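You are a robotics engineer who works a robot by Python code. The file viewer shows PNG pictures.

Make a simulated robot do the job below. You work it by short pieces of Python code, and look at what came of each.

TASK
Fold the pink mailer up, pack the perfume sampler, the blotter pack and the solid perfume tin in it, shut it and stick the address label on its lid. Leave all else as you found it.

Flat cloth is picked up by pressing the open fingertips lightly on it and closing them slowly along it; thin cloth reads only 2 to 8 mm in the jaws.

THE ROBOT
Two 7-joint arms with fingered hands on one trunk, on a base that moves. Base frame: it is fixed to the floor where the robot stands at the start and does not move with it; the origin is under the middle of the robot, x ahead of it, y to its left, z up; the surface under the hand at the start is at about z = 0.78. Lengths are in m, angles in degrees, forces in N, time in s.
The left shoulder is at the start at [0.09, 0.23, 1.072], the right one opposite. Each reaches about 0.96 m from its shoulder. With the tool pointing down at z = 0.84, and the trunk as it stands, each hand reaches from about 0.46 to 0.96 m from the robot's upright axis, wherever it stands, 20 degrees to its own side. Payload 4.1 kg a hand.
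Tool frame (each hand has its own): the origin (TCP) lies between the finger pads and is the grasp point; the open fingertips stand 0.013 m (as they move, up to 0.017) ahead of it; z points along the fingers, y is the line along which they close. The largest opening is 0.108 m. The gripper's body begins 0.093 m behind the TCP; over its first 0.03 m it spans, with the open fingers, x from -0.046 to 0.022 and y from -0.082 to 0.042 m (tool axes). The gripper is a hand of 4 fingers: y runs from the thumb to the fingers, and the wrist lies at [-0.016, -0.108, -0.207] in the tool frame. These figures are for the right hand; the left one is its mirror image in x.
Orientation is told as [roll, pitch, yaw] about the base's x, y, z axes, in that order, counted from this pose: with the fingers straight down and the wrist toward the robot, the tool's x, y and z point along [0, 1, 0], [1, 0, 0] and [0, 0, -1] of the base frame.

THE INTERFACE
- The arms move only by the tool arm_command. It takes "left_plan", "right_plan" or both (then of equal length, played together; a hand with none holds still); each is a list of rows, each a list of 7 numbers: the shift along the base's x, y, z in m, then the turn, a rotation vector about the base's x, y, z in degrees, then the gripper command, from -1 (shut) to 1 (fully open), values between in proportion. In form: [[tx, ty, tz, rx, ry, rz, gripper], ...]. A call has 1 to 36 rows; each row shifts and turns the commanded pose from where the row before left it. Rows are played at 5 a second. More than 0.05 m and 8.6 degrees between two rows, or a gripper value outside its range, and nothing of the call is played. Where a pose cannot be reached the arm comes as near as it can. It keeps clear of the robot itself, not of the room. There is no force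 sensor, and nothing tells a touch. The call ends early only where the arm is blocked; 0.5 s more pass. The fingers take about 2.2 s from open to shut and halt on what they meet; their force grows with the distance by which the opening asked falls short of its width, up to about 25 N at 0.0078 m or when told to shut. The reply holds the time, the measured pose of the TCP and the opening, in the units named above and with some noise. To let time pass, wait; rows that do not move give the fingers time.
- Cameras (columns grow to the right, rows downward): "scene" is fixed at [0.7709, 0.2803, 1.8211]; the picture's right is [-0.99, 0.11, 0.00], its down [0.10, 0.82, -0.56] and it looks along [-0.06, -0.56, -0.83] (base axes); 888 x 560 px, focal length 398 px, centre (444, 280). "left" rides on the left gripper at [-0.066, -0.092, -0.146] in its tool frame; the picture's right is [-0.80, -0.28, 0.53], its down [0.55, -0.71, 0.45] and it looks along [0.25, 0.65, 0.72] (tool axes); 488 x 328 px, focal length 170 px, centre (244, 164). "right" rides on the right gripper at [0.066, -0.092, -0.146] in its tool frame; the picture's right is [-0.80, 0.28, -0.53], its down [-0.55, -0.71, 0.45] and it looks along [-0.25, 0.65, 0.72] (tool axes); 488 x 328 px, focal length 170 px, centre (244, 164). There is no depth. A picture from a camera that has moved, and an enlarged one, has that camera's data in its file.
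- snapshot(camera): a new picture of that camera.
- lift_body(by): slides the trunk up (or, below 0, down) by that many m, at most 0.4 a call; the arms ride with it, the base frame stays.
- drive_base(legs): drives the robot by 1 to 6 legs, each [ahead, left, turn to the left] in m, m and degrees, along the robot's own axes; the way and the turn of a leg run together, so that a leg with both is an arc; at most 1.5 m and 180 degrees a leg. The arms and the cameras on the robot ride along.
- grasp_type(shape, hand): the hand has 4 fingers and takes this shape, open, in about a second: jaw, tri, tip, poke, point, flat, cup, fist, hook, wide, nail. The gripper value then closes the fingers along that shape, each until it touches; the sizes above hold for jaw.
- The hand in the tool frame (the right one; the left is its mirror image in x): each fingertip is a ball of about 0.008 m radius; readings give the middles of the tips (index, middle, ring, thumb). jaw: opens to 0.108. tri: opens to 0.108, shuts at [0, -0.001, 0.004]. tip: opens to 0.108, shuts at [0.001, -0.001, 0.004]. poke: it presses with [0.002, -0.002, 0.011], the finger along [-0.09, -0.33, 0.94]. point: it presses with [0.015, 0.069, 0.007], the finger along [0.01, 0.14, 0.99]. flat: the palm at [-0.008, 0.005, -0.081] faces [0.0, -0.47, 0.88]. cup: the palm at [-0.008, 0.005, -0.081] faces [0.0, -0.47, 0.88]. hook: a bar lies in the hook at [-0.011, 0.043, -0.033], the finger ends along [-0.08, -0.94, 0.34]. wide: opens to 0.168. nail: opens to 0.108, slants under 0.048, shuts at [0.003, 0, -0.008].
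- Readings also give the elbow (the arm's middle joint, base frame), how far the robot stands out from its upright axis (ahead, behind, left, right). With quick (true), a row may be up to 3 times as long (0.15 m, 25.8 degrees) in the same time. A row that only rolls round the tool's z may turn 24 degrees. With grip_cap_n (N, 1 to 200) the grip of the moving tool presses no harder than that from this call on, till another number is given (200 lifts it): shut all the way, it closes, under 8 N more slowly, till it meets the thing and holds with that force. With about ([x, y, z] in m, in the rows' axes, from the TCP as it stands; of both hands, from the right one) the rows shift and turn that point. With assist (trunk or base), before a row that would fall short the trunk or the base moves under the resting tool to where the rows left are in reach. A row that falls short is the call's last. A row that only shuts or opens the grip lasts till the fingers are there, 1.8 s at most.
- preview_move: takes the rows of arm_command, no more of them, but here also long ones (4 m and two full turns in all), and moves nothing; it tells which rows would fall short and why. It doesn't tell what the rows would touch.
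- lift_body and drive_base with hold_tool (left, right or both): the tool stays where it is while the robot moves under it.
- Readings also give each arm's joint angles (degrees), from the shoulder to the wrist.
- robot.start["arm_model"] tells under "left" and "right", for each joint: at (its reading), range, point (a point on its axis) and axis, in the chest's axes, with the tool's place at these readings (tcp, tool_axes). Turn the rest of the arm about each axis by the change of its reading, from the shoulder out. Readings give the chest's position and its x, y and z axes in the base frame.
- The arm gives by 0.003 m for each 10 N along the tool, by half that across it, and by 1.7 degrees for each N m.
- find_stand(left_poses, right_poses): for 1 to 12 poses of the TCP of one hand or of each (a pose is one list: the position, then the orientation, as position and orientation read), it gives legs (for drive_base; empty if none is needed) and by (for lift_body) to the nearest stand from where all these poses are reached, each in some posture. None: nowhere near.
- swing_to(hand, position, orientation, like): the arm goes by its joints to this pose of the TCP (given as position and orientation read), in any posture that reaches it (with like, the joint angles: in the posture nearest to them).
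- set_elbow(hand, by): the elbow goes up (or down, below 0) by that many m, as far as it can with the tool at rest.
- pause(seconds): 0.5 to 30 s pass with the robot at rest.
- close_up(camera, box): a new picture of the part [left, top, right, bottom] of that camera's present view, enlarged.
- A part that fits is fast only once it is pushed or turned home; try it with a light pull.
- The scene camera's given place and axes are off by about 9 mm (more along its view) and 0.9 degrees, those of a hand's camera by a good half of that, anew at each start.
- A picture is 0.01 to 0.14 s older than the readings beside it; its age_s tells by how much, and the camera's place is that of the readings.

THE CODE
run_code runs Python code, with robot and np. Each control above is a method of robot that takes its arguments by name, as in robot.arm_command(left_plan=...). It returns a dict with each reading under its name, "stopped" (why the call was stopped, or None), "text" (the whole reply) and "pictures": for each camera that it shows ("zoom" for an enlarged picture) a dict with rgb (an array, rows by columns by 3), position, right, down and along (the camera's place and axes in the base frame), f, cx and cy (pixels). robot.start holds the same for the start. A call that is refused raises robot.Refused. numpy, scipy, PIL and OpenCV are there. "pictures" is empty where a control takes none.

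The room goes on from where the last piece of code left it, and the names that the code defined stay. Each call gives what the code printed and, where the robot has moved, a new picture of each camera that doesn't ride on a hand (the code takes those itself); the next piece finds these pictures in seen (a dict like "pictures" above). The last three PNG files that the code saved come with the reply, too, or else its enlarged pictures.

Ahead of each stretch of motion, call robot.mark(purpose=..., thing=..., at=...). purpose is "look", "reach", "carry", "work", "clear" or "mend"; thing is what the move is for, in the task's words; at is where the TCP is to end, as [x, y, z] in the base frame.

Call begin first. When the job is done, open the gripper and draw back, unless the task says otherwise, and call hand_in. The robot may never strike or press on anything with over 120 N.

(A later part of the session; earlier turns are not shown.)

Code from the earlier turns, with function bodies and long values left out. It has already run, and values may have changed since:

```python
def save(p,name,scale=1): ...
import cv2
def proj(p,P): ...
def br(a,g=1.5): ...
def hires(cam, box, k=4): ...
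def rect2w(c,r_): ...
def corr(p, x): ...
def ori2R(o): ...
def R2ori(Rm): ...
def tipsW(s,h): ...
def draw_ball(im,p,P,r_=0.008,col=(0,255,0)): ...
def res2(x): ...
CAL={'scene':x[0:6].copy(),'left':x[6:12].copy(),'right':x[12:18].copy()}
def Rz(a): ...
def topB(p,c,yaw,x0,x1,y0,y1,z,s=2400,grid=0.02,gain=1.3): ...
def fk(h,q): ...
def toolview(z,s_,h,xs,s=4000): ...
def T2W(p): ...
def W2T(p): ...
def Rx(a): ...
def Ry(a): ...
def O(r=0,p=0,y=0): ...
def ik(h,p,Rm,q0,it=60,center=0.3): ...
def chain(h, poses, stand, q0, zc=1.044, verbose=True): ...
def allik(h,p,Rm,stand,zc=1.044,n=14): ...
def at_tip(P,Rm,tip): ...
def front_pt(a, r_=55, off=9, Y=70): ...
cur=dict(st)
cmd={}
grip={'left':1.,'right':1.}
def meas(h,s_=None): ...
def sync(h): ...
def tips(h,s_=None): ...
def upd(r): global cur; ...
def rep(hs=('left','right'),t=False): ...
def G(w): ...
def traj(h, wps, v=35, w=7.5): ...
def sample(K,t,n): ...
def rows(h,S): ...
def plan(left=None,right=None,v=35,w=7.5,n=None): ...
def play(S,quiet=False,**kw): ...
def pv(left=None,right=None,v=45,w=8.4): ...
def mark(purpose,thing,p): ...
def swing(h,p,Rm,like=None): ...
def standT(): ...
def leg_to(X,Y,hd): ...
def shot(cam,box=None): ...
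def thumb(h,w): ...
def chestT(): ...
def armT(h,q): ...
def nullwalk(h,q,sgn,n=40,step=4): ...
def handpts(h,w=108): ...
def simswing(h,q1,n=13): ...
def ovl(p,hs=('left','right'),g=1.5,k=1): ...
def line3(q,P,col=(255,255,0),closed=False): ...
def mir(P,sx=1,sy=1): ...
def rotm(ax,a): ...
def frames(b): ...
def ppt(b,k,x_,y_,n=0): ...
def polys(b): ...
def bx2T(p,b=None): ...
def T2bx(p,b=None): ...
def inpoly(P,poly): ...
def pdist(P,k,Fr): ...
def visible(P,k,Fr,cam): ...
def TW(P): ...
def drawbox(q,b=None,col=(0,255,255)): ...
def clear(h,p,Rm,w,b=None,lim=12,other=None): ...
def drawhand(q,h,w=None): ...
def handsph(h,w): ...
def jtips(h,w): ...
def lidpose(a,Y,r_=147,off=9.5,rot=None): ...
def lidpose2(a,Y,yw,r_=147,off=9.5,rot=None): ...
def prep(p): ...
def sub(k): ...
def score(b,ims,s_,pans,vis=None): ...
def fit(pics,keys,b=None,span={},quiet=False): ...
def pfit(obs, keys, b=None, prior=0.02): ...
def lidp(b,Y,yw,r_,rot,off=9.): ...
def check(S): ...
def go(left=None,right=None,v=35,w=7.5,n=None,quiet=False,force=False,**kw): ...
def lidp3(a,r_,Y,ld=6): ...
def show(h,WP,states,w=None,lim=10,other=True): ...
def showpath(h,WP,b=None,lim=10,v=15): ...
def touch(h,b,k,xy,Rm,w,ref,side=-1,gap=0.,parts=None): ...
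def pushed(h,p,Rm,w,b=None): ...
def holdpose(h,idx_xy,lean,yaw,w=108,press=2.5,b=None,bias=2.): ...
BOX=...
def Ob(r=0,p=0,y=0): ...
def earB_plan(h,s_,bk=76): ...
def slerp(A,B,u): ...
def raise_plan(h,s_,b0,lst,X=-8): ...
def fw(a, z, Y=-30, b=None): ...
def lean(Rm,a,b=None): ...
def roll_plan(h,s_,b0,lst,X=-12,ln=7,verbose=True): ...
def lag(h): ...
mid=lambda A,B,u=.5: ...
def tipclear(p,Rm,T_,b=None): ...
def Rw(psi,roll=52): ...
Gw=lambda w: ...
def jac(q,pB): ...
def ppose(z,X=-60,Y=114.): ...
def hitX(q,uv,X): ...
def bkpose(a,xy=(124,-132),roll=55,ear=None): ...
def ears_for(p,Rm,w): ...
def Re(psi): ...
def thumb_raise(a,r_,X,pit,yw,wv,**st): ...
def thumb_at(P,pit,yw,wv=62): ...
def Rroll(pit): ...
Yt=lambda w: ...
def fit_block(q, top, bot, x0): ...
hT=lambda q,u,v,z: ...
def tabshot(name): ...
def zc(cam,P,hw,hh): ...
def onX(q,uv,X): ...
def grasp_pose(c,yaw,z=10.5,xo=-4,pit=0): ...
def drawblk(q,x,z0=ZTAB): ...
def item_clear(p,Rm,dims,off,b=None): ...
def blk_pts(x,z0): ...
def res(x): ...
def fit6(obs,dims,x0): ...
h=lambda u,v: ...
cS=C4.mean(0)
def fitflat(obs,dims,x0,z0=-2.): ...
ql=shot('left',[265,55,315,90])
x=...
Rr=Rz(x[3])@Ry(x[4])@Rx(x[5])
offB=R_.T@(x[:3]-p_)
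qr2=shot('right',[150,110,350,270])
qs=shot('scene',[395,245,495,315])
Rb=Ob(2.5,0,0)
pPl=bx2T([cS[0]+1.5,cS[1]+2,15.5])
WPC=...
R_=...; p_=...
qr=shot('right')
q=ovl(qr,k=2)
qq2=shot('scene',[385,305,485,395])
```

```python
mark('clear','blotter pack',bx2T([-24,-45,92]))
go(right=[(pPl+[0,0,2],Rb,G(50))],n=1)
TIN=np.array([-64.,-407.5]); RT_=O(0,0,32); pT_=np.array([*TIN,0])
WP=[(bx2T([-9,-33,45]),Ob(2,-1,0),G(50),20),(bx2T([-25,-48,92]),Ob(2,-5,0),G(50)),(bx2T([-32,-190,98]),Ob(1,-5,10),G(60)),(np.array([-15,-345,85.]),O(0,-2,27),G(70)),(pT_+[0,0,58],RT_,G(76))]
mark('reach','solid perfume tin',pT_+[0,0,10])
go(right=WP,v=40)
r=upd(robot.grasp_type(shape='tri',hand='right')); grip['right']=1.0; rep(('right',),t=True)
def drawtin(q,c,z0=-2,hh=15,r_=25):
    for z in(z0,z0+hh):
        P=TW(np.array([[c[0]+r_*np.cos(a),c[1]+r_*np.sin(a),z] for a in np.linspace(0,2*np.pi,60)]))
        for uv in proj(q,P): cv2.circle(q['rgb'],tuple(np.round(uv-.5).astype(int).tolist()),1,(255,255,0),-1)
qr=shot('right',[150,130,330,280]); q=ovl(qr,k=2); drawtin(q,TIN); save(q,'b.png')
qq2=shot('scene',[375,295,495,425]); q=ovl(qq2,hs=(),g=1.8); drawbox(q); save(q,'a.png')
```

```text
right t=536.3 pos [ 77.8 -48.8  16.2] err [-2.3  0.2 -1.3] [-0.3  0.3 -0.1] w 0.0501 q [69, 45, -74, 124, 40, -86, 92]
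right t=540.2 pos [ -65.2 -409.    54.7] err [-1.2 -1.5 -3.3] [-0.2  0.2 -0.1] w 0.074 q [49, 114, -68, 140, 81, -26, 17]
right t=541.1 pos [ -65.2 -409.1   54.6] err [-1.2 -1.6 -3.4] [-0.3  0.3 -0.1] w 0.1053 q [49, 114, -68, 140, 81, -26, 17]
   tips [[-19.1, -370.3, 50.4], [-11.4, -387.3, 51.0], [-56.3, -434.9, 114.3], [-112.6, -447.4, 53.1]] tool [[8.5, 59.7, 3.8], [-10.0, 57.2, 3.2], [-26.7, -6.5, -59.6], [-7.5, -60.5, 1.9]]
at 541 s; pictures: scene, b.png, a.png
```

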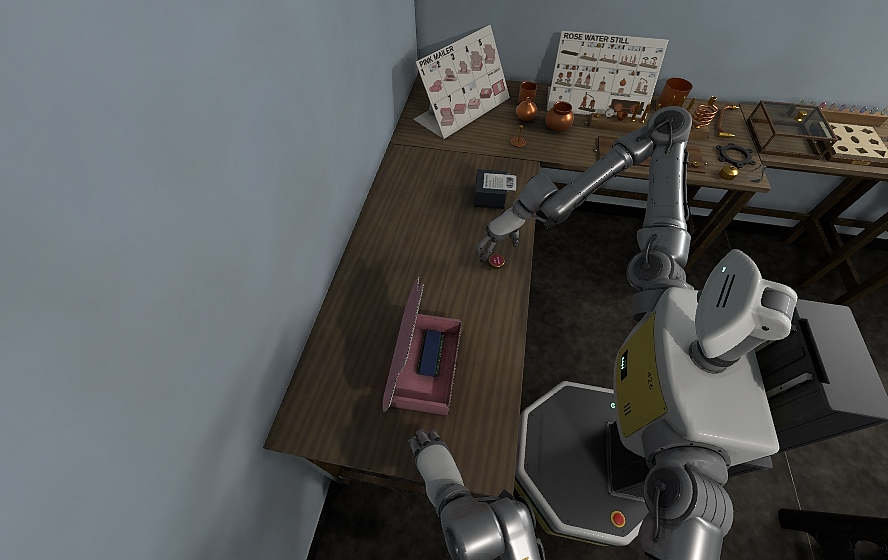

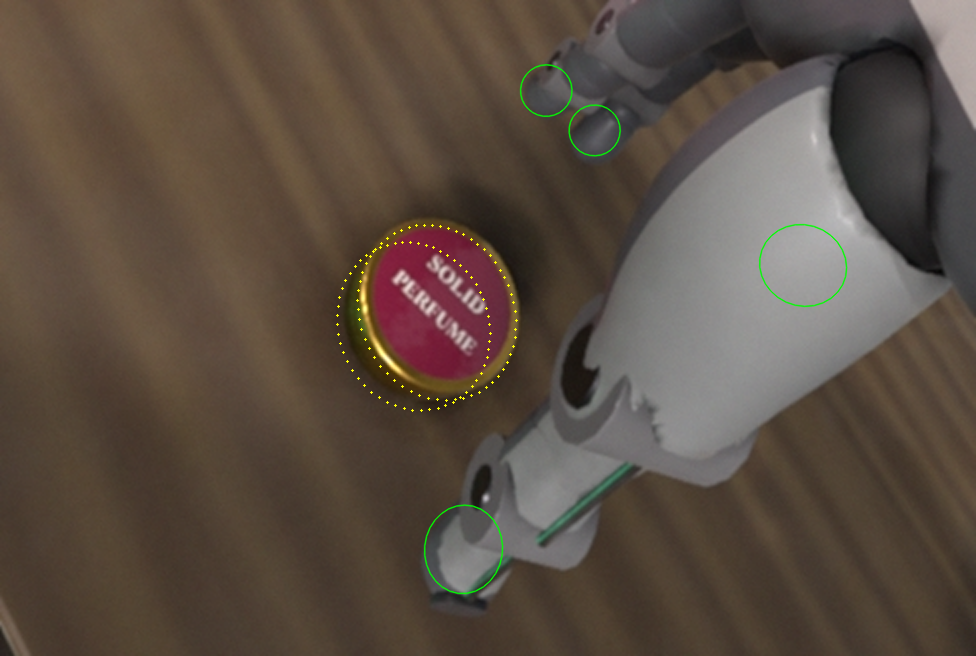

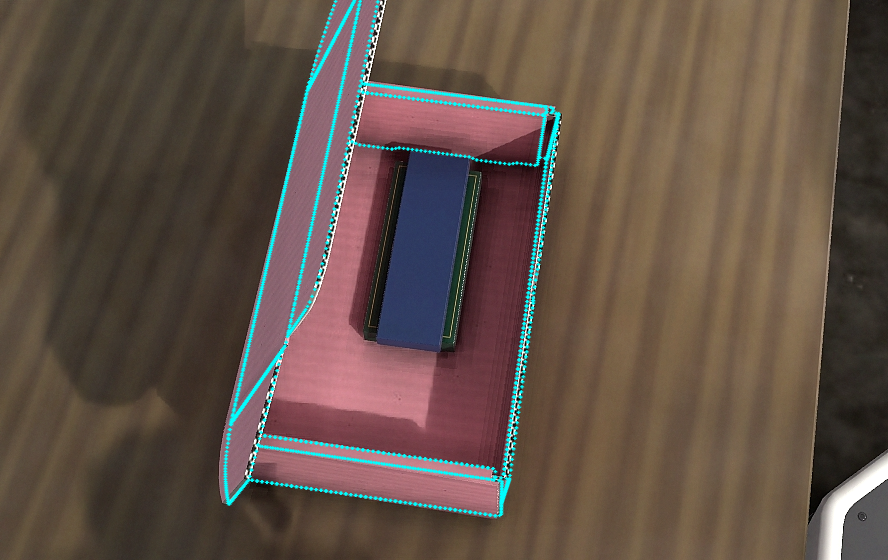

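```python
pT2=pT_+RT_[:,0]*2+RT_[:,1]*1+[0,0,9.8]
go(right=[(pT2+[0,0,20],RT_,G(72),12),(pT2,RT_,G(64),7)])
print(np.round(tips('right'),1))
go(right=[(pT2,RT_,G(0))],n=1,grip_cap_n=12)
rep(('right',),t=True)
mark('carry','solid perfume tin',bx2T([-4,68,12]))
go(right=[(pT2+[3,4,24],RT_,G(0),8)])
rep(('right',),t=True)
qr=shot('right',[180,130,320,260]); q=ovl(qr,k=2); save(q,'b.png')
qs=shot('scene',[465,225,535,280]); save(ovl(qs,g=1.8),'a.png')
```

```text
right t=542.8 pos [ -65.4 -405.6   10.4] err [-1.2 -0.3  0.6] [-0.3  0.1 -0.1] w 0.0626 q [43, 110, -72, 138, 64, -22, 27]
[[ -37.2 -376.8    5.7]
 [ -26.8 -393.4    6.7]
 [ -57.9 -432.3   70.2]
 [ -95.8 -428.1    7.7]]
right t=544.1 pos [ -65.3 -405.5   10.8] err [-1.1 -0.2  1. ] [-0.2  0.1 -0.1] w 0.0468 q [43, 110, -72, 138, 64, -22, 27]
right t=544.1 pos [ -65.3 -405.5   10.8] err [-1.1 -0.2  1. ] [-0.2  0.1 -0.1] w 0.0468 q [43, 110, -72, 138, 64, -22, 27]
   tips [[-46.6, -382.5, 4.9], [-33.0, -397.2, 7.5], [-57.8, -432.4, 70.6], [-93.1, -426.2, 7.6]] tool [[9.6, 28.1, 5.8], [-10.0, 31.8, 3.2], [-26.9, -8.0, -59.7], [-2.9, -34.5, 3.3]]
right t=545.4 pos [ -61.2 -402.6   33.8] err [-0.  -1.3 -0. ] [-0.4  0.2 -0.1] w 0.0437 q [46, 112, -69, 139, 72, -25, 23]
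right t=545.4 pos [ -61.2 -402.6   33.8] err [-0.  -1.3 -0. ] [-0.4  0.2 -0.1] w 0.0437 q [46, 112, -69, 139, 72, -25, 23]
   tips [[-42.3, -379.4, 29.4], [-31.9, -395.5, 29.5], [-51.3, -428.0, 104.5], [-85.6, -422.0, 31.2]] tool [[9.7, 28.4, 4.2], [-9.5, 28.7, 4.1], [-27.0, -5.5, -70.6], [-3.6, -30.9, 2.8]]
at 545 s; pictures: scene, b.png, a.png
```

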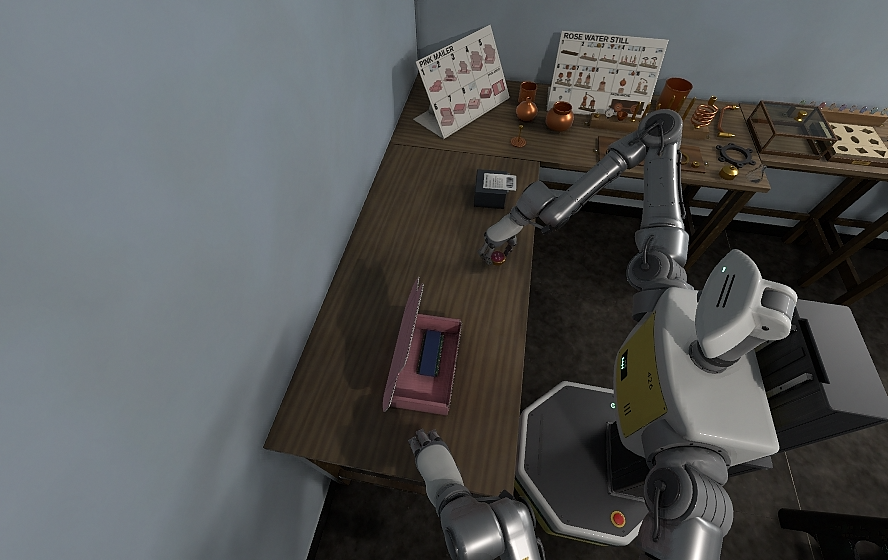

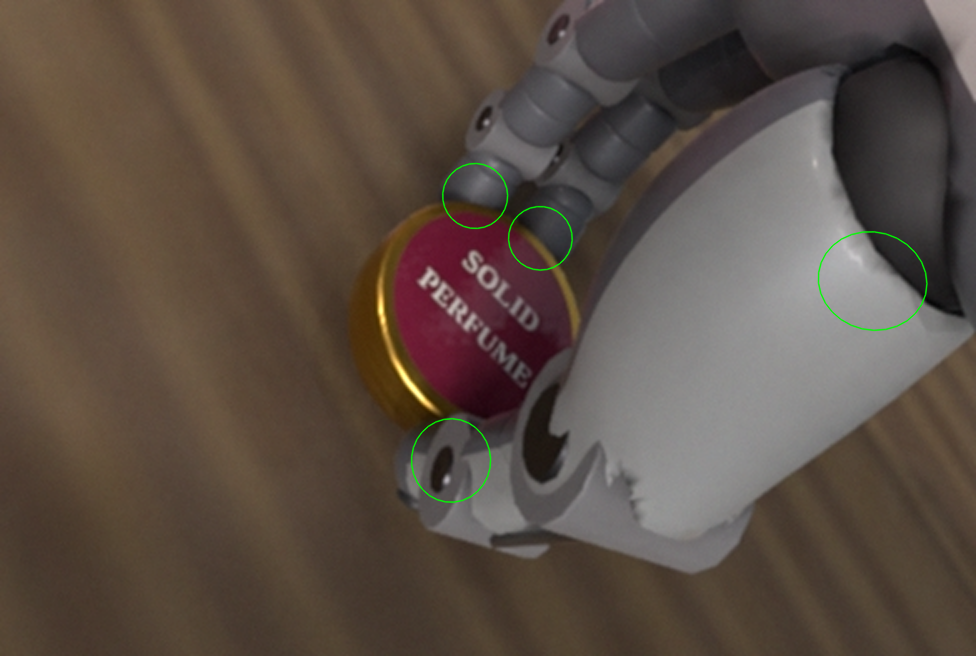

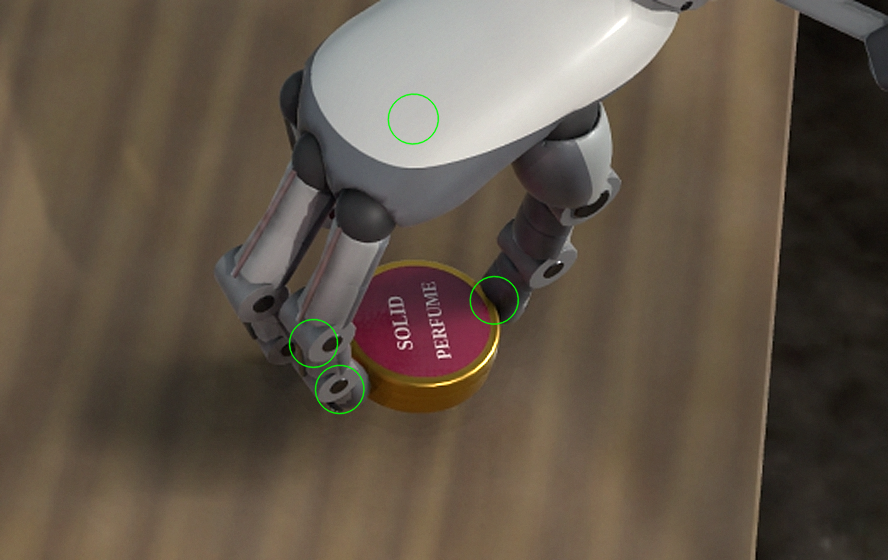

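```python
Rb=Ob(0,0,4); pPl=bx2T([-3,70,12.6])
WPC=[(np.array([18,-295,44.]),O(0,0,22),G(0)),(bx2T([-28,-185,100]),Ob(0,-4,10),G(0)),(bx2T([-25,-60,103]),Ob(0,-5,5),G(0)),(bx2T([-23,52,88]),Ob(0,-4,4),G(0)),(bx2T([-8,69,42]),Ob(0,-1,4),G(0),16),(pPl,Rb,G(0),7)]
showpath('right',WPC,lim=9,v=20)
print(check(plan(right=WPC)))
go(right=WPC[:2],v=17,w=4)
qr=shot('right',[180,130,320,260]); q=ovl(qr,k=2); save(q,'a.png')
assert cur['right_grip_width']>0.038
go(right=WPC[2:],v=19)
qr=shot('right'); q=ovl(qr,k=2); drawbox(q); save(q,'b.png')
```

```text
28 [77. 55. 13.] index/base 2, index/TABLE 3
True
right t=549.6 pos [  65.  -203.4   99.8] err [-0.3 -2.1 -0.2] [-0.1  0.1 -0.1] w 0.0411 q [67, 74, -65, 136, 50, -70, 72]
right t=554.1 pos [77.3 55.5 13.1] err [0.1 0.8 0.5] [-0.2 -0.2  0.1] w 0.0418 q [76, 30, -78, 115, 41, -88, 94]
at 554 s; pictures: scene, a.png, b.png
```

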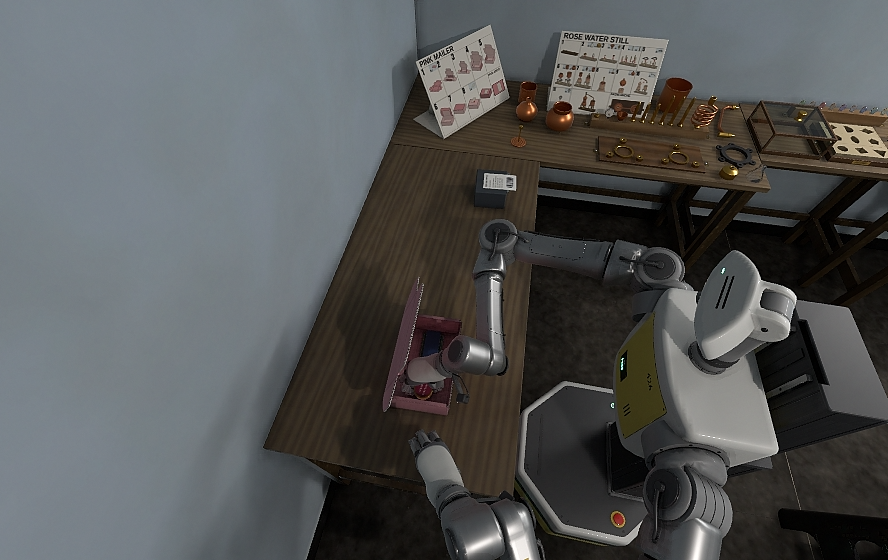

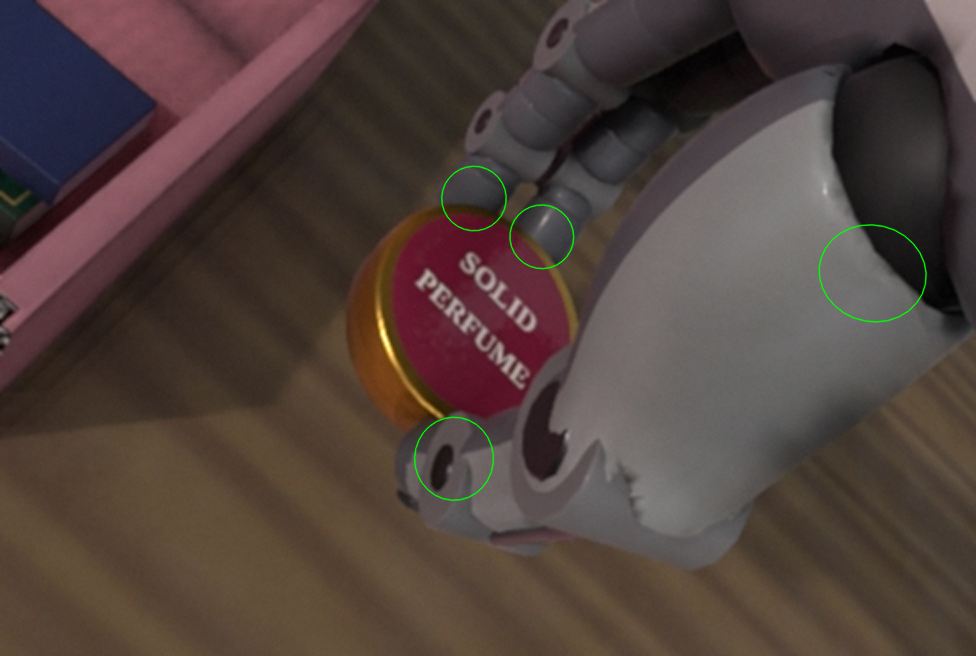

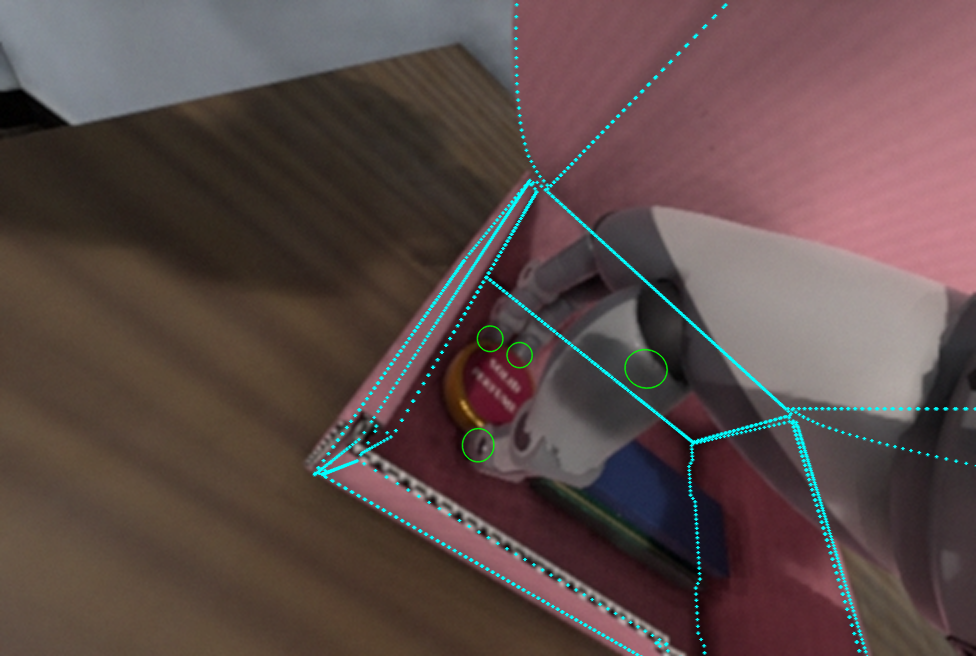

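```python
SHAPE={'left':'jaw','right':'tri'}
_hs2=handsph
def handsph(h,w):
    A,nm=_hs2(h,w)
    if SHAPE[h]=='tri':
        k=[i for i,n_ in enumerate(nm) if n_!='ring']; A=A[k]; nm=[nm[i] for i in k]; sx=1 if h=='right' else -1
        ex=[(-36*sx+(6*sx)*t,29-14*t,-83+40*t,9.5) for t in np.linspace(0,1,6)]+[(-29*sx,15-22*t,-43-17*t,9) for t in np.linspace(0,1,5)]
        A=np.vstack([A,ex]); nm=nm+['cring']*len(ex)
    return A,nm
def lidstate(A,psi=0,tau=0,back=None,**kw):
    bk=back if back is not None else float(np.interp(A,[18,26],[86,90]))
    return dict(BOX,back=bk,lid=A+90-bk,wingL=psi,wingR=psi,tuck=tau,**kw)
def wingR_(h,yaw,A0=16,dn=14):
    sg=1 if h=='left' else -1
    u=np.array([-np.sin(np.radians(A0)),0,np.cos(np.radians(A0))]); bk=np.array([u[2],0,-u[0]]); out=np.array([0,sg,0.])
    c,s_=np.cos(np.radians(yaw)),np.sin(np.radians(yaw)); z=bk*c-out*s_; y=bk*s_+out*c
    z=z*np.cos(np.radians(dn))-u*np.sin(np.radians(dn))
    return Rz(BOX['yaw'])@np.c_[np.cross(y,z),y,z]
def slide_touch(h,p,dirn,Rm,w,k,b,gap=0,parts=('index','middle','ring')):
    A,nm=handsph(h,w); A=A[[n_ in parts for n_ in nm]]; Q=A[:,:3]@Rm.T; Fr=frames(b); p=p+dirn*22
    for it in range(80):
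        d=(pdist(p+Q,k,Fr)-A[:,3]).min()-gap
        if abs(d)<0.08: break
        p=p-dirn*min(d,6)
    return p
def wing_wp(h,A,psi,yaw,s=None,d=None,gap=0,w=54,u=108,dn=14):
    sg=1 if h=='left' else -1; k='wingL' if sg==1 else 'wingR'; b=lidstate(A,psi); Rm=wingR_(h,yaw,dn=dn); t=jtips(h,w)[0]
    if d is None:
        p=ppt(b,k,147.5+u,171.2*sg)+Rm[:,2]*s-Rm@t; p=slide_touch(h,p,Rm[:,1],Rm,w,k,b,gap)
    else:
        n=-frames(b)[k][0][:,2]; p=slide_touch(h,ppt(b,k,147.5+u,(110+d)*sg)-Rm@t,n,Rm,w,k,b,gap)
    return (p,Rm,G(w)),b
WSEQ=[dict(A=18,psi=0,yaw=62,s=-22,gap=None),dict(A=18,psi=0,yaw=62,s=15,gap=7),dict(A=31,psi=7,yaw=60,s=15),dict(A=27,psi=20,yaw=42,s=16),dict(A=20,psi=36,yaw=28,s=17),dict(A=15,psi=55,yaw=24,s=17),dict(A=13,psi=75,yaw=26,d=44),dict(A=13,psi=96,yaw=34,d=41),dict(A=30,psi=96,yaw=38,d=41,dn=18),dict(A=45,psi=96,yaw=40,d=41,dn=22)]
WG={}
for hh in('left','right'):
    WG[hh]=[wing_wp(hh,**k) for k in WSEQ[1:]]; w0=WG[hh][0][0]; WG[hh].insert(0,((w0[0]-w0[1][:,2]*38+w0[1][:,1]*6,w0[1],w0[2]),WG[hh][0][1]))
for hh,oh in(('left','right'),('right','left')):
    for (wp,b),(wo,_) in zip(WG[hh],WG[oh]): print(hh,np.round(T2bx(wp[0])),'idx',np.round(T2bx(wp[0]+wp[1]@jtips(hh,54)[0])),clear(hh,wp[0],wp[1],54,b,12,other=(wo[0],wo[1],54)))
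    chain(hh,[('w%d'%i,w[0][0],w[0][1]) for i,w in enumerate(WG[hh])],standT(),cur[hh+'_joint angles'])
```

```text
left [ 25. 191. 164.] idx [ 55. 201. 180.] 
left [ 39. 155. 158.] idx [ 69. 166. 175.] ring/wingL 7
left [  6. 155. 145.] idx [ 36. 166. 161.] ring/wingL 0
left [  4. 145. 143.] idx [ 29. 167. 158.] ring/wingL 0
left [ 10. 133. 147.] idx [ 28. 160. 160.] ring/wingL 0
left [  7. 117. 149.] idx [ 23. 145. 162.] index/wingL 0
left [ -0. 101. 153.] idx [ 17. 129. 166.] index/wingL -0
left [ -5.  89. 151.] idx [ 16. 114. 165.] index/wingL 0
left [-37.  91. 128.] idx [-14. 114. 143.] index/wingL 0
left [-54.  92. 103.] idx [-30. 114. 117.] index/wingL 0, ring/earFL 7, ring/sideL 4, ring/stripL 4, ring/innerL 8
w0         [ 12  21 -11 131  13 -43  89] err 0.000 0.0 margin 13 elbow [-342  365  -84] wrist [-101  296  144]
w1         [ 15  17 -15 127   6 -42  91] err 0.000 0.0 margin 16 elbow [-326  341  -87] wrist [-85 262 138]
w2         [  9  16 -17 131   0 -42  94] err 0.000 0.0 margin 12 elbow [-362  335  -99] wrist [-122  252  124]
w3         [  7   2 -23 127 -34 -45 109] err 0.000 0.0 margin 17 elbow [-381  240 -116] wrist [-147  175  114]
w4         [ 10  -2 -28 120 -58 -53 128] err 0.000 0.0 margin 20 elbow [-366  207 -111] wrist [-145  106  116]
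w5         [ 12  -3 -31 117 -65 -59 133] err 0.000 0.0 margin 20 elbow [-354  202 -107] wrist [-146   74  119]
w6         [ 12  -3 -33 118 -64 -60 132] err 0.000 0.0 margin 20 elbow [-354  199 -107] wrist [-153   66  122]
w7         [ 10  -3 -32 121 -56 -53 125] err 0.000 0.0 margin 20 elbow [-366  203 -111] wrist [-158   86  121]
w8         [  5  -1 -35 126 -52 -54 117] err 0.000 0.0 margin 17 elbow [-401  215 -118] wrist [-190  101  113]
w9         [  1   1 -37 128 -51 -55 114] err 0.000 0.0 margin 15 elbow [-425  224 -121] wrist [-207  107  102]
right [  24. -190.  163.] idx [  54. -201.  180.] 
right [  38. -155.  158.] idx [  68. -165.  174.] index/wingR 7
right [   2. -152.  143.] idx [  31. -164.  160.] middle/wingR 0
right [   2. -142.  142.] idx [  26. -163.  158.] middle/wingR 0
right [   9. -131.  147.] idx [  28. -159.  160.] index/wingR 0
right [   7. -117.  149.] idx [  23. -145.  162.] index/wingR 0
right [  -0. -101.  153.] idx [  17. -129.  166.] index/wingR 0
right [ -5. -89. 151.] idx [  16. -114.  165.] index/wingR 0
right [-37. -91. 128.] idx [ -14. -114.  143.] index/wingR -0
right [-54. -92. 103.] idx [ -30. -114.  117.] index/wingR -0, cring/sideR 11, cring/stripR 11
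w0         [ 13  32  -9 126  27 -34  89] err 0.000 0.0 margin 17 elbow [-337 -434  -47] wrist [ -69 -343  143]
w1         [ 15  24 -10 125  24 -38  84] err 0.000 0.0 margin 19 elbow [-318 -382  -67] wrist [ -57 -307  138]
w2         [ 10  23 -11 130  18 -37  87] err 0.000 0.0 margin 14 elbow [-357 -377  -83] wrist [ -98 -300  122]
w3         [  7   7 -16 128 -17 -42 102] err 0.000 0.0 margin 15 elbow [-374 -274 -112] wrist [-130 -225  114]
w4         [  9  -2 -20 123 -44 -46 117] err 0.000 0.0 margin 21 elbow [-370 -214 -112] wrist [-132 -158  116]
w5         [  9  -3 -24 121 -53 -50 124] err 0.000 0.0 margin 20 elbow [-365 -206 -110] wrist [-136 -128  118]
w6         [  9  -2 -26 122 -52 -50 123] err 0.000 0.0 margin 20 elbow [-366 -206 -111] wrist [-143 -120  122]
w7         [  8   0 -25 125 -41 -47 115] err 0.000 0.0 margin 19 elbow [-371 -219 -113] wrist [-146 -141  121]
w8         [  4   3 -28 131 -36 -49 109] err 0.000 0.0 margin 13 elbow [-403 -244 -118] wrist [-177 -159  113]
w9         [  0   5 -29 133 -34 -50 106] err 0.000 0.0 margin 11 elbow [-425 -259 -120] wrist [-193 -166  102]
at 554 s; pictures: none, as the robot has not moved
```

```python
WSEQ=[dict(A=18,psi=0,yaw=62,s=17,gap=7,dn=24),dict(A=31,psi=7,yaw=60,s=17,dn=24),dict(A=27,psi=20,yaw=42,s=17,dn=24),dict(A=20,psi=36,yaw=28,s=18,dn=24),dict(A=15,psi=55,yaw=24,s=18,dn=24),dict(A=13,psi=75,yaw=26,d=43,dn=24),dict(A=13,psi=96,yaw=34,d=40,dn=24),dict(A=30,psi=96,yaw=38,d=40,dn=28),dict(A=44,psi=96,yaw=40,d=40,dn=32)]
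def mkWG():
    WG={}
    for hh in('left','right'):
        WG[hh]=[wing_wp(hh,**k) for k in WSEQ]; w0=WG[hh][0][0]; WG[hh].insert(0,((w0[0]-w0[1][:,2]*40+w0[1][:,1]*8,w0[1],w0[2]),WG[hh][0][1]))
    return WG
WG=mkWG()
for hh,oh in(('left','right'),('right','left')):
    for (wp,b),(wo,_) in zip(WG[hh],WG[oh]): print(hh,np.round(T2bx(wp[0])),'idx',np.round(T2bx(wp[0]+wp[1]@jtips(hh,54)[0])),'wrist z %.0f'%(wp[0]+wp[1]@[0,-108,-207])[2],clear(hh,wp[0],wp[1],54,b,12,other=(wo[0],wo[1],54)))
w0r=WG['right'][0][0]; w0l=WG['left'][0][0]; Rb=cmd['right'][1]
WPR=[(bx2T([-7,69,45]),Ob(0,-1,4),G(62),22),(bx2T([-26,45,102]),Ob(0,-6,5),G(60)),(bx2T([-34,-110,135]),slerp(Ob(0,-6,5),w0r[1],.35),G(54)),(bx2T([-22,-205,160]),slerp(Ob(0,-6,5),w0r[1],.8),G(54)),w0r]
WPL=[(bx2T([-30,240,155]),slerp(cmd['left'][1],w0l[1],.6),G(54)),w0l]
showpath('right',WPR,lim=10,v=25); print('--'); showpath('left',WPL,lim=12,v=25)
print(check(plan(left=WPL+[w[0] for w in WG['left'][1:]],right=WPR+[w[0] for w in WG['right'][1:]],v=45,w=8.4)))
```

```text
left [ 25. 191. 169.] idx [ 56. 201. 184.] wrist z 199 
left [ 39. 155. 156.] idx [ 70. 165. 172.] wrist z 186 ring/wingL 7
left [  4. 153. 142.] idx [ 34. 164. 157.] wrist z 171 middle/wingL 0
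left [  3. 144. 141.] idx [ 28. 165. 155.] wrist z 163 middle/wingL 0
left [  9. 132. 144.] idx [ 29. 159. 157.] wrist z 165 ring/wingL 0
left [  6. 117. 147.] idx [ 24. 145. 159.] wrist z 168 ring/wingL 0
left [ -1. 101. 154.] idx [ 18. 129. 166.] wrist z 175 index/wingL 0
left [ -5.  90. 152.] idx [ 17. 114. 166.] wrist z 173 index/wingL 0
left [-38.  92. 130.] idx [-13. 114. 143.] wrist z 165 index/wingL 0
left [-54.  93. 106.] idx [-28. 114. 119.] wrist z 155 index/wingL -0, ring/sideL 10, ring/stripL 10
right [  24. -191.  169.] idx [  55. -200.  184.] wrist z 199 
right [  39. -155.  156.] idx [  69. -164.  171.] wrist z 186 index/wingR 7
right [   4. -153.  142.] idx [  34. -164.  157.] wrist z 171 middle/wingR 0
right [   3. -144.  141.] idx [  28. -165.  155.] wrist z 163 middle/wingR 0
right [   8. -132.  144.] idx [  28. -158.  157.] wrist z 165 index/wingR 0
right [   6. -117.  147.] idx [  24. -145.  159.] wrist z 168 index/wingR 0
right [  -1. -101.  154.] idx [  18. -129.  166.] wrist z 175 index/wingR 0
right [ -5. -90. 152.] idx [  17. -114.  166.] wrist z 173 index/wingR 0
right [-38. -92. 130.] idx [ -13. -114.  143.] wrist z 165 index/wingR -0
right [-54. -93. 106.] idx [ -28. -114.  119.] wrist z 155 index/wingR 0
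0 [76. 54. 19.] index/base 8
--
True
at 554 s; pictures: scene
```

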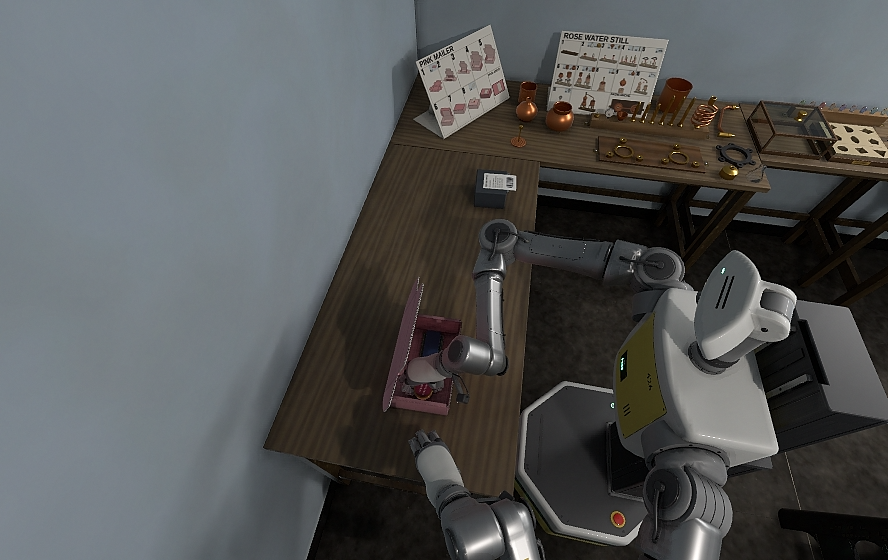

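```python
mark('clear','solid perfume tin',bx2T([-26,45,102]))
go(right=[(pPl+[0,0,1.5],Rb,G(62))],n=1)
mark('reach','lid wings of the pink mailer',w0r[0])
go(left=WPL,right=WPR,v=38,w=8.2)
print(np.round(W2T(cur['left_elbow'])),np.round(W2T(cur['right_elbow'])))
qq=corr(hires('scene',[365,250,505,440],k=4),CAL['scene']); q=ovl(qq,g=1.8); drawbox(q); save(q,'a.png')
q=ovl(shot('right'),k=2); drawbox(q); save(q,'b.png')
q=ovl(shot('left'),k=2); drawbox(q); save(q,'c.png')
```

```text
right t=554.8 pos [77.6 55.3 13.1] err [ 0.5  0.6 -1. ] [-0.2 -0.2 -0. ] w 0.0453 q [76, 30, -78, 115, 41, -89, 93]
left t=559.3 pos [100.9 177.3 167.3] err [ 1.8  0.  -1.5] [ 0.2 -0.2  0.2] w 0.0534 q [16, 19, -8, 135, 13, -58, 83]
right t=559.3 pos [ 116.6 -204.   167.7] err [-1.3  0.4 -0.9] [-0.3  0.1  0. ] w 0.0539 q [20, 58, -28, 126, 2, -33, 127]
[-317.  350.  -77.] [-317. -546.   74.]
at 559 s; pictures: scene, a.png, b.png, c.png
```

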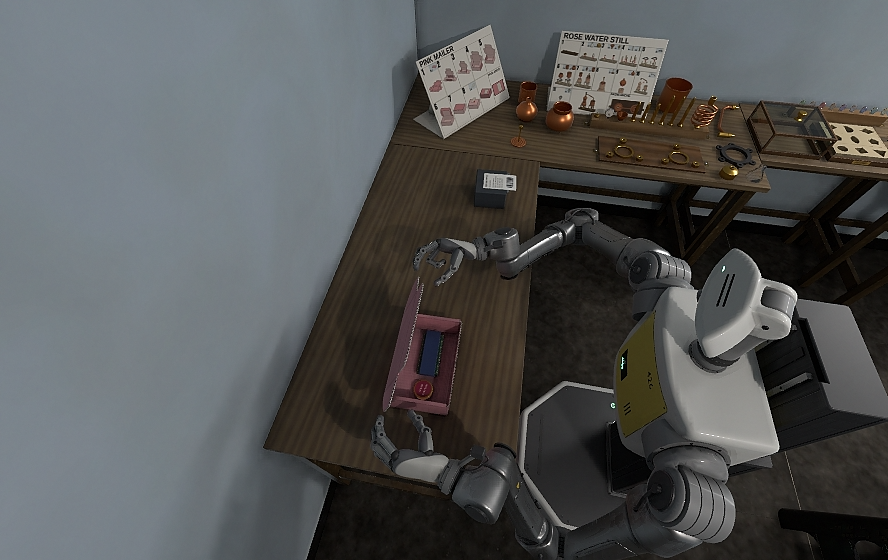

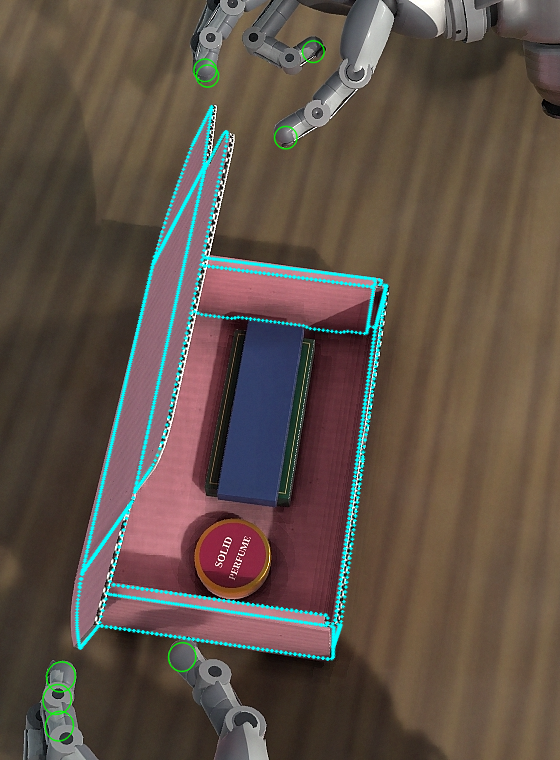

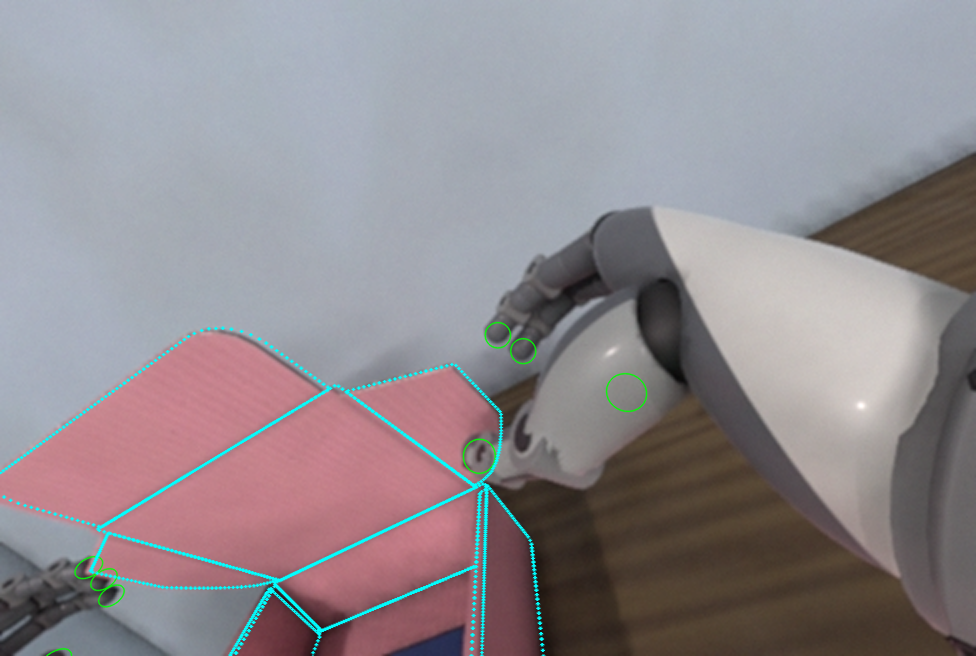

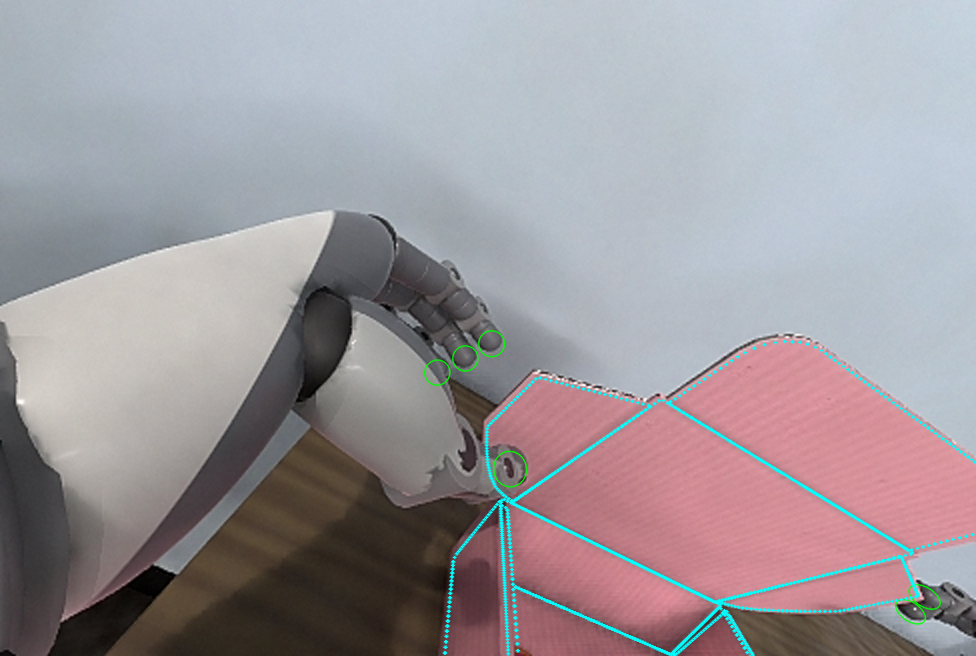

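```python
def wlook(b):
    global qq,qr,ql
    qq=corr(hires('scene',[365,250,505,440],k=4),CAL['scene']); q=ovl(qq,g=1.8); drawbox(q,b); save(q,'a.png')
    qr=shot('right'); q=ovl(qr,k=2); drawbox(q,b); save(q,'b.png')
    ql=shot('left'); q=ovl(ql,k=2); drawbox(q,b); save(q,'c.png')
mark('work','lid wings of the pink mailer',WG['right'][-1][0][0])
go(left=[WG['left'][1][0]+(18,),WG['left'][2][0]+(10,)],right=[WG['right'][1][0]+(18,),WG['right'][2][0]+(10,)])
wlook(WG['left'][2][1])
```

```text
STOPPED: stopped in row 3 (left hand): the arm was blocked; the commanded pose is now the measured one 
 time: 560.3
left_position: [0.8538, 0.0213, 0.9451]
left_orientation: [-73.6, -14.4, 14.0]
left_grip_width: 0.0534
left_shape: jaw
left_fingertips: [[-0.0092, 0.0337, 0.0044], [0.0097, 0.0353, 0.0043], [0.0284, 0.0348, 0.0003], [0.0035, -0.035, 0.003]]
left_joint angles: [16.5, 16.9, -10.2, 133.4, 10.5, -58.0, 82.3]
left_elbow: [0.5101, 0.3189, 0.7027]
right_position: [0.7605, -0.3175, 0.9453]
right_orientation: [73.5, -14.0, -43.9]
right_grip_width: 0.0539
right_shape: tri
right_fingertips: [[0.0087, 0.034, 0.004], [-0.0099, 0.034, 0.0031], [-0.027, -0.008, -0.0593], [-0.0031, -0.0352, 0.0035]]
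right_joint angles: [21.2, 54.6, -29.3, 125.7, 1.2, -34.3, 125.7]
right_elbow: [0.2461, -0.5131, 
time: 560.3
left_position: [0.8538, 0.0213, 0.9451]
left_orientation: [-73.6, -14.4, 14.0]
left_grip_width: 0.0534
left_shape: jaw
left_fingertips: [[-0.0092, 0.0337, 0.0044], [0.0097, 0.0353, 0.0043], [0.0284, 0.0348, 0.0003], [0.0035, -0.035, 0.003]]
left_joint angles: [16.5, 16.9, -10.2, 133.4, 10.5, -58.0, 82.3]
left_elbow: [0.5101, 0.3189, 0.7027]
right_position: [0.7605, -0.3175, 0.9453]
right_orientation: [73.5, -14.0, -43.9]
right_grip_width: 0.0539
right_shape: tri
right_fingertips: [[0.0087, 0.034, 0.004], [-0.0099, 0.034, 0.0031], [-0.027, -0.008, -0.0593], [-0.0031, -0.0352, 0.0035]]
right_joint angles: [21.2, 54.6, -29.3, 125.7, 1.2, -34.3, 125.7]
right_elbow: [0.2461, -0.5131, 0.846]
left joints allow a turn about the tool's z of: [340.0, -60.0]
right joints allow a turn about the tool's z of: [90.0, -360.0]
trunk travel left (down, up): [-0.552, 0.388]
robot x, y, heading:
left t=560.3 pos [106.9 162.  162.1] err [27.1 24.1 20.5] [ 0.8 -0.2 -1.7] w 0.0534 q [16, 17, -10, 133, 10, -58, 82]
right t=560.3 pos [ 123.6 -189.   162.3] err [ 28.1 -21.4  20.7] [-0.7  0.1  2.1] w 0.0539 q [21, 55, -29, 126, 1, -34, 126]
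Traceback (most recent call last):
  File "code239", line 7, in <module>
    go(left=[WG['left'][1][0]+(18,),WG['left'][2][0]+(10,)],right=[WG['right'][1][0]+(18,),WG['right'][2][0]+(10,)])
    ~~^^^^^^^^^^^^^^^^^^^^^^^^^^^^^^^^^^^^^^^^^^^^^^^^^^^^^^^^^^^^^^^^^^^^^^^^^^^^^^^^^^^^^^^^^^^^^^^^^^^^^^^^^^^^^^
  File "code38", line 10, in go
    return play(S,quiet,**kw)
  File "code12", line 51, in play
    print(r['text'][:900]); rep(); raise RuntimeError('move ended early')
                                   ^^^^^^^^^^^^^^^^^^^^^^^^^^^^^^^^^^^^^^
RuntimeError: move ended early
at 560 s; pictures: scene
```

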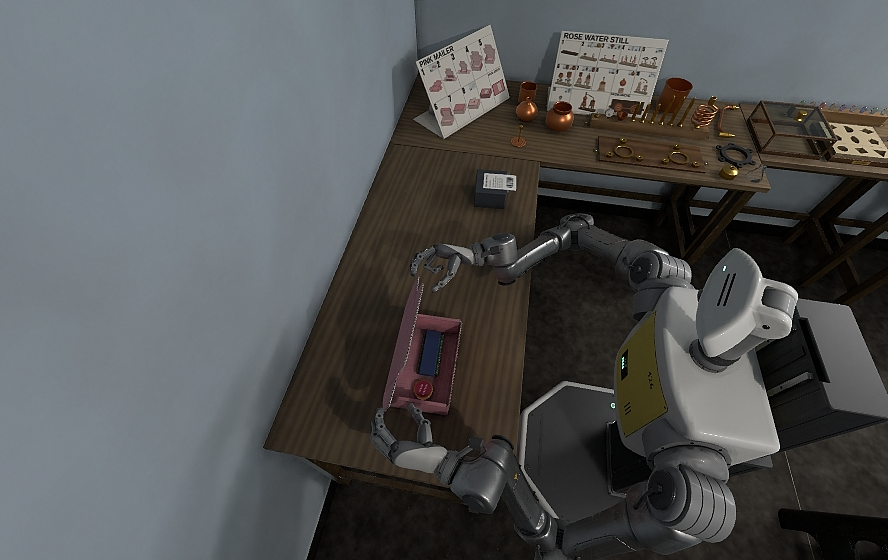

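```python
sync('left'); sync('right')
print(cur['text'][-700:])
print(np.round(W2T(cur['left_elbow'])),np.round(W2T(cur['right_elbow'])))
save(ovl(shot('scene',[430,400,610,560]),g=1.6),'a.png')
save(ovl(shot('right'),k=2),'b.png')
mark('mend','left elbow clear of the table',cmd['left'][0])
upd(robot.set_elbow(hand='left',by=0.17)); rep(); print(np.round(W2T(cur['left_elbow'])),np.round(W2T(cur['right_elbow'])))
save(ovl(shot('scene',[350,200,700,560]),g=1.6),'c.png')
```

```text
gertips: [[0.0087, 0.034, 0.004], [-0.0099, 0.034, 0.0031], [-0.027, -0.008, -0.0593], [-0.0031, -0.0352, 0.0035]]
right_joint angles: [21.2, 54.6, -29.3, 125.7, 1.2, -34.3, 125.7]
right_elbow: [0.2461, -0.5131, 0.846]
left joints allow a turn about the tool's z of: [340.0, -60.0]
right joints allow a turn about the tool's z of: [90.0, -360.0]
trunk travel left (down, up): [-0.552, 0.388]
robot x, y, heading: [0.2032, 0.0622, -17.9]
stands out: [0.697, 0.289, 0.406, 0.616]
chest position: [0.204, 0.0599, 1.0459]
chest axes: [[0.952, -0.3061, -0.0021], [0.3061, 0.952, 0.0012], [0.0016, -0.0018, 1.0]]
stopped in row 3 (left hand): the arm was blocked; the commanded pose is now the measured one
[-312.  338.  -80.] [-304. -535.   63.]
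left t=561.8 pos [106.8 163.2 161.6] err [-0.1  1.2 -0.5] [-0.2 -0.1 -0. ] w 0.0534 q [27, 58, -42, 129, -16, -46, 145]
right t=561.8 pos [ 122.6 -188.   161.3] err [-1.  1. -1.] [-0.2  0.1 -0.1] w 0.0539 q [21, 55, -29, 126, 1, -34, 126]
[-287.  538.   84.] [-304. -535.   63.]
at 562 s; pictures: scene, a.png, b.png, c.png
```

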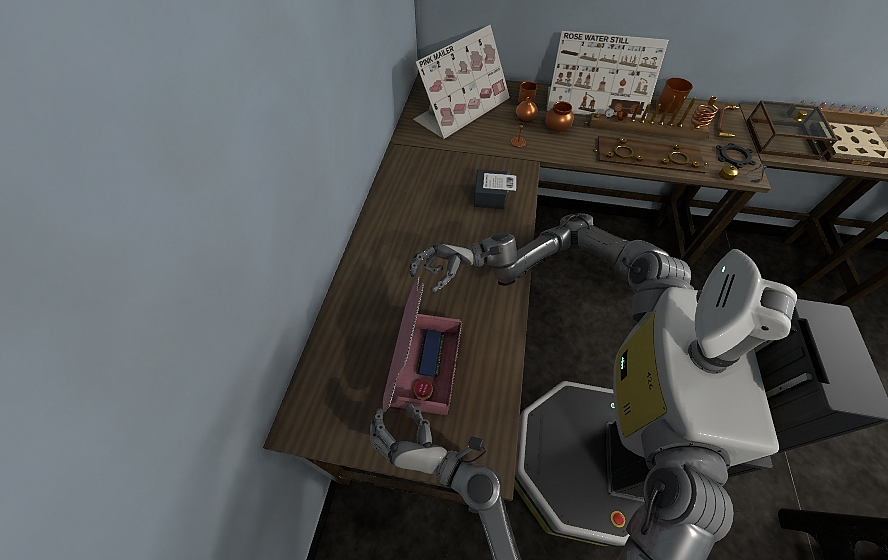

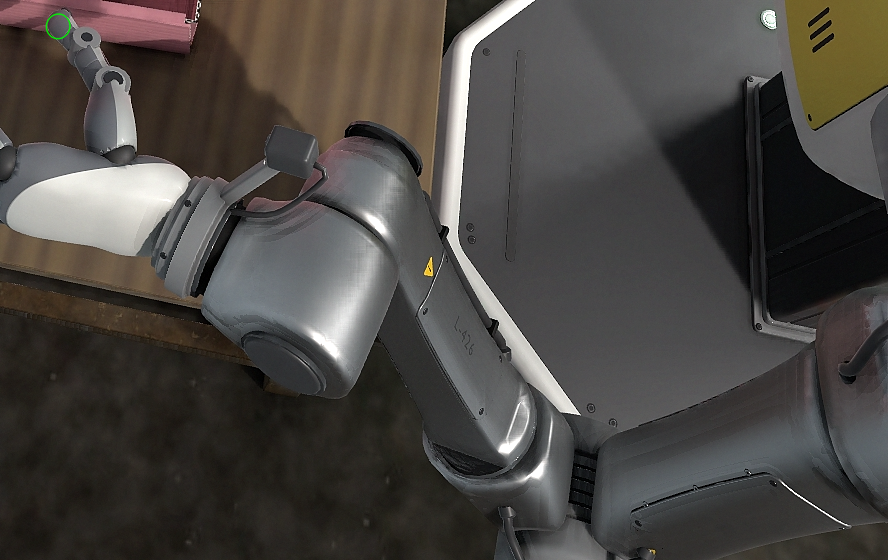

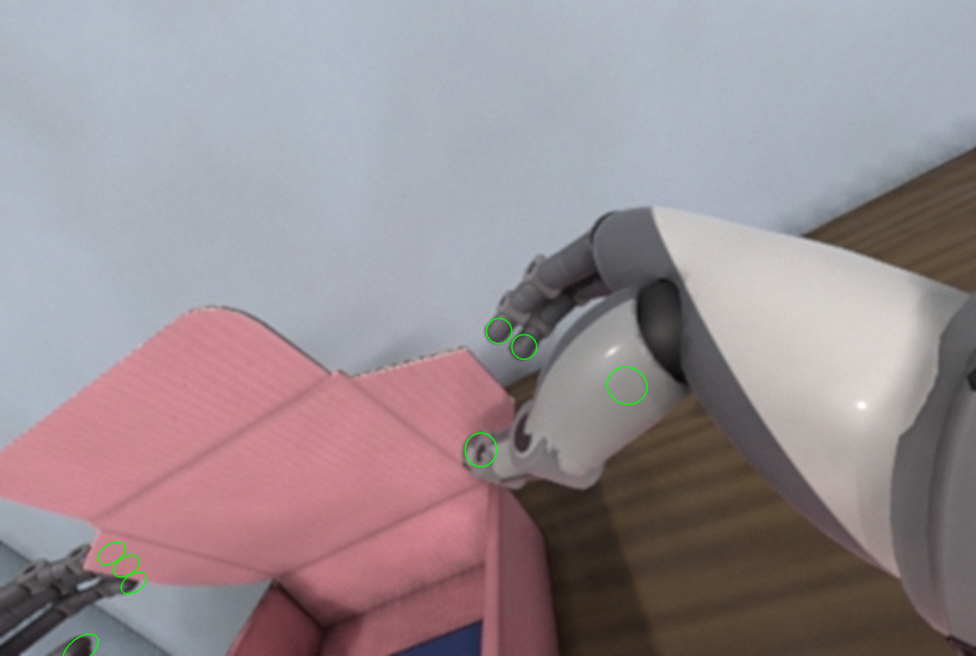

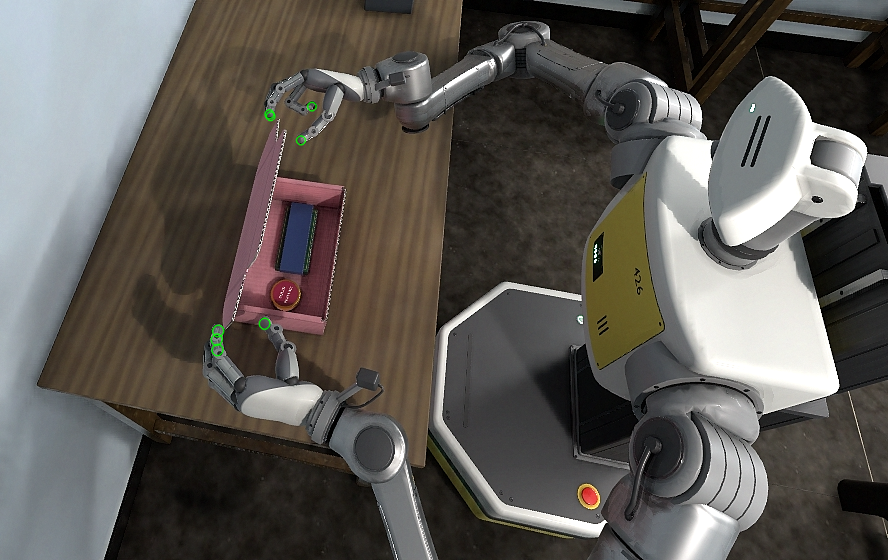

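```python
def armpts(h,q=None,cz=None):
    q=np.array(cur[h+'_joint angles'] if q is None else q,float); out=fk(h,q); Cx=np.array(cur['chest axes']).T; c=np.array(cur['chest position'])
    if cz is not None: c=np.r_[c[:2],cz]
    return out,Cx,c
out,Cx,c=armpts('right'); print([type(o) for o in out],[np.shape(o) for o in out])
```

```text
[<class 'numpy.ndarray'>, <class 'numpy.ndarray'>, <class 'numpy.ndarray'>, <class 'numpy.ndarray'>] [(3,), (3, 3), (7, 3), (7, 3)]
at 562 s; pictures: none, as the robot has not moved
```

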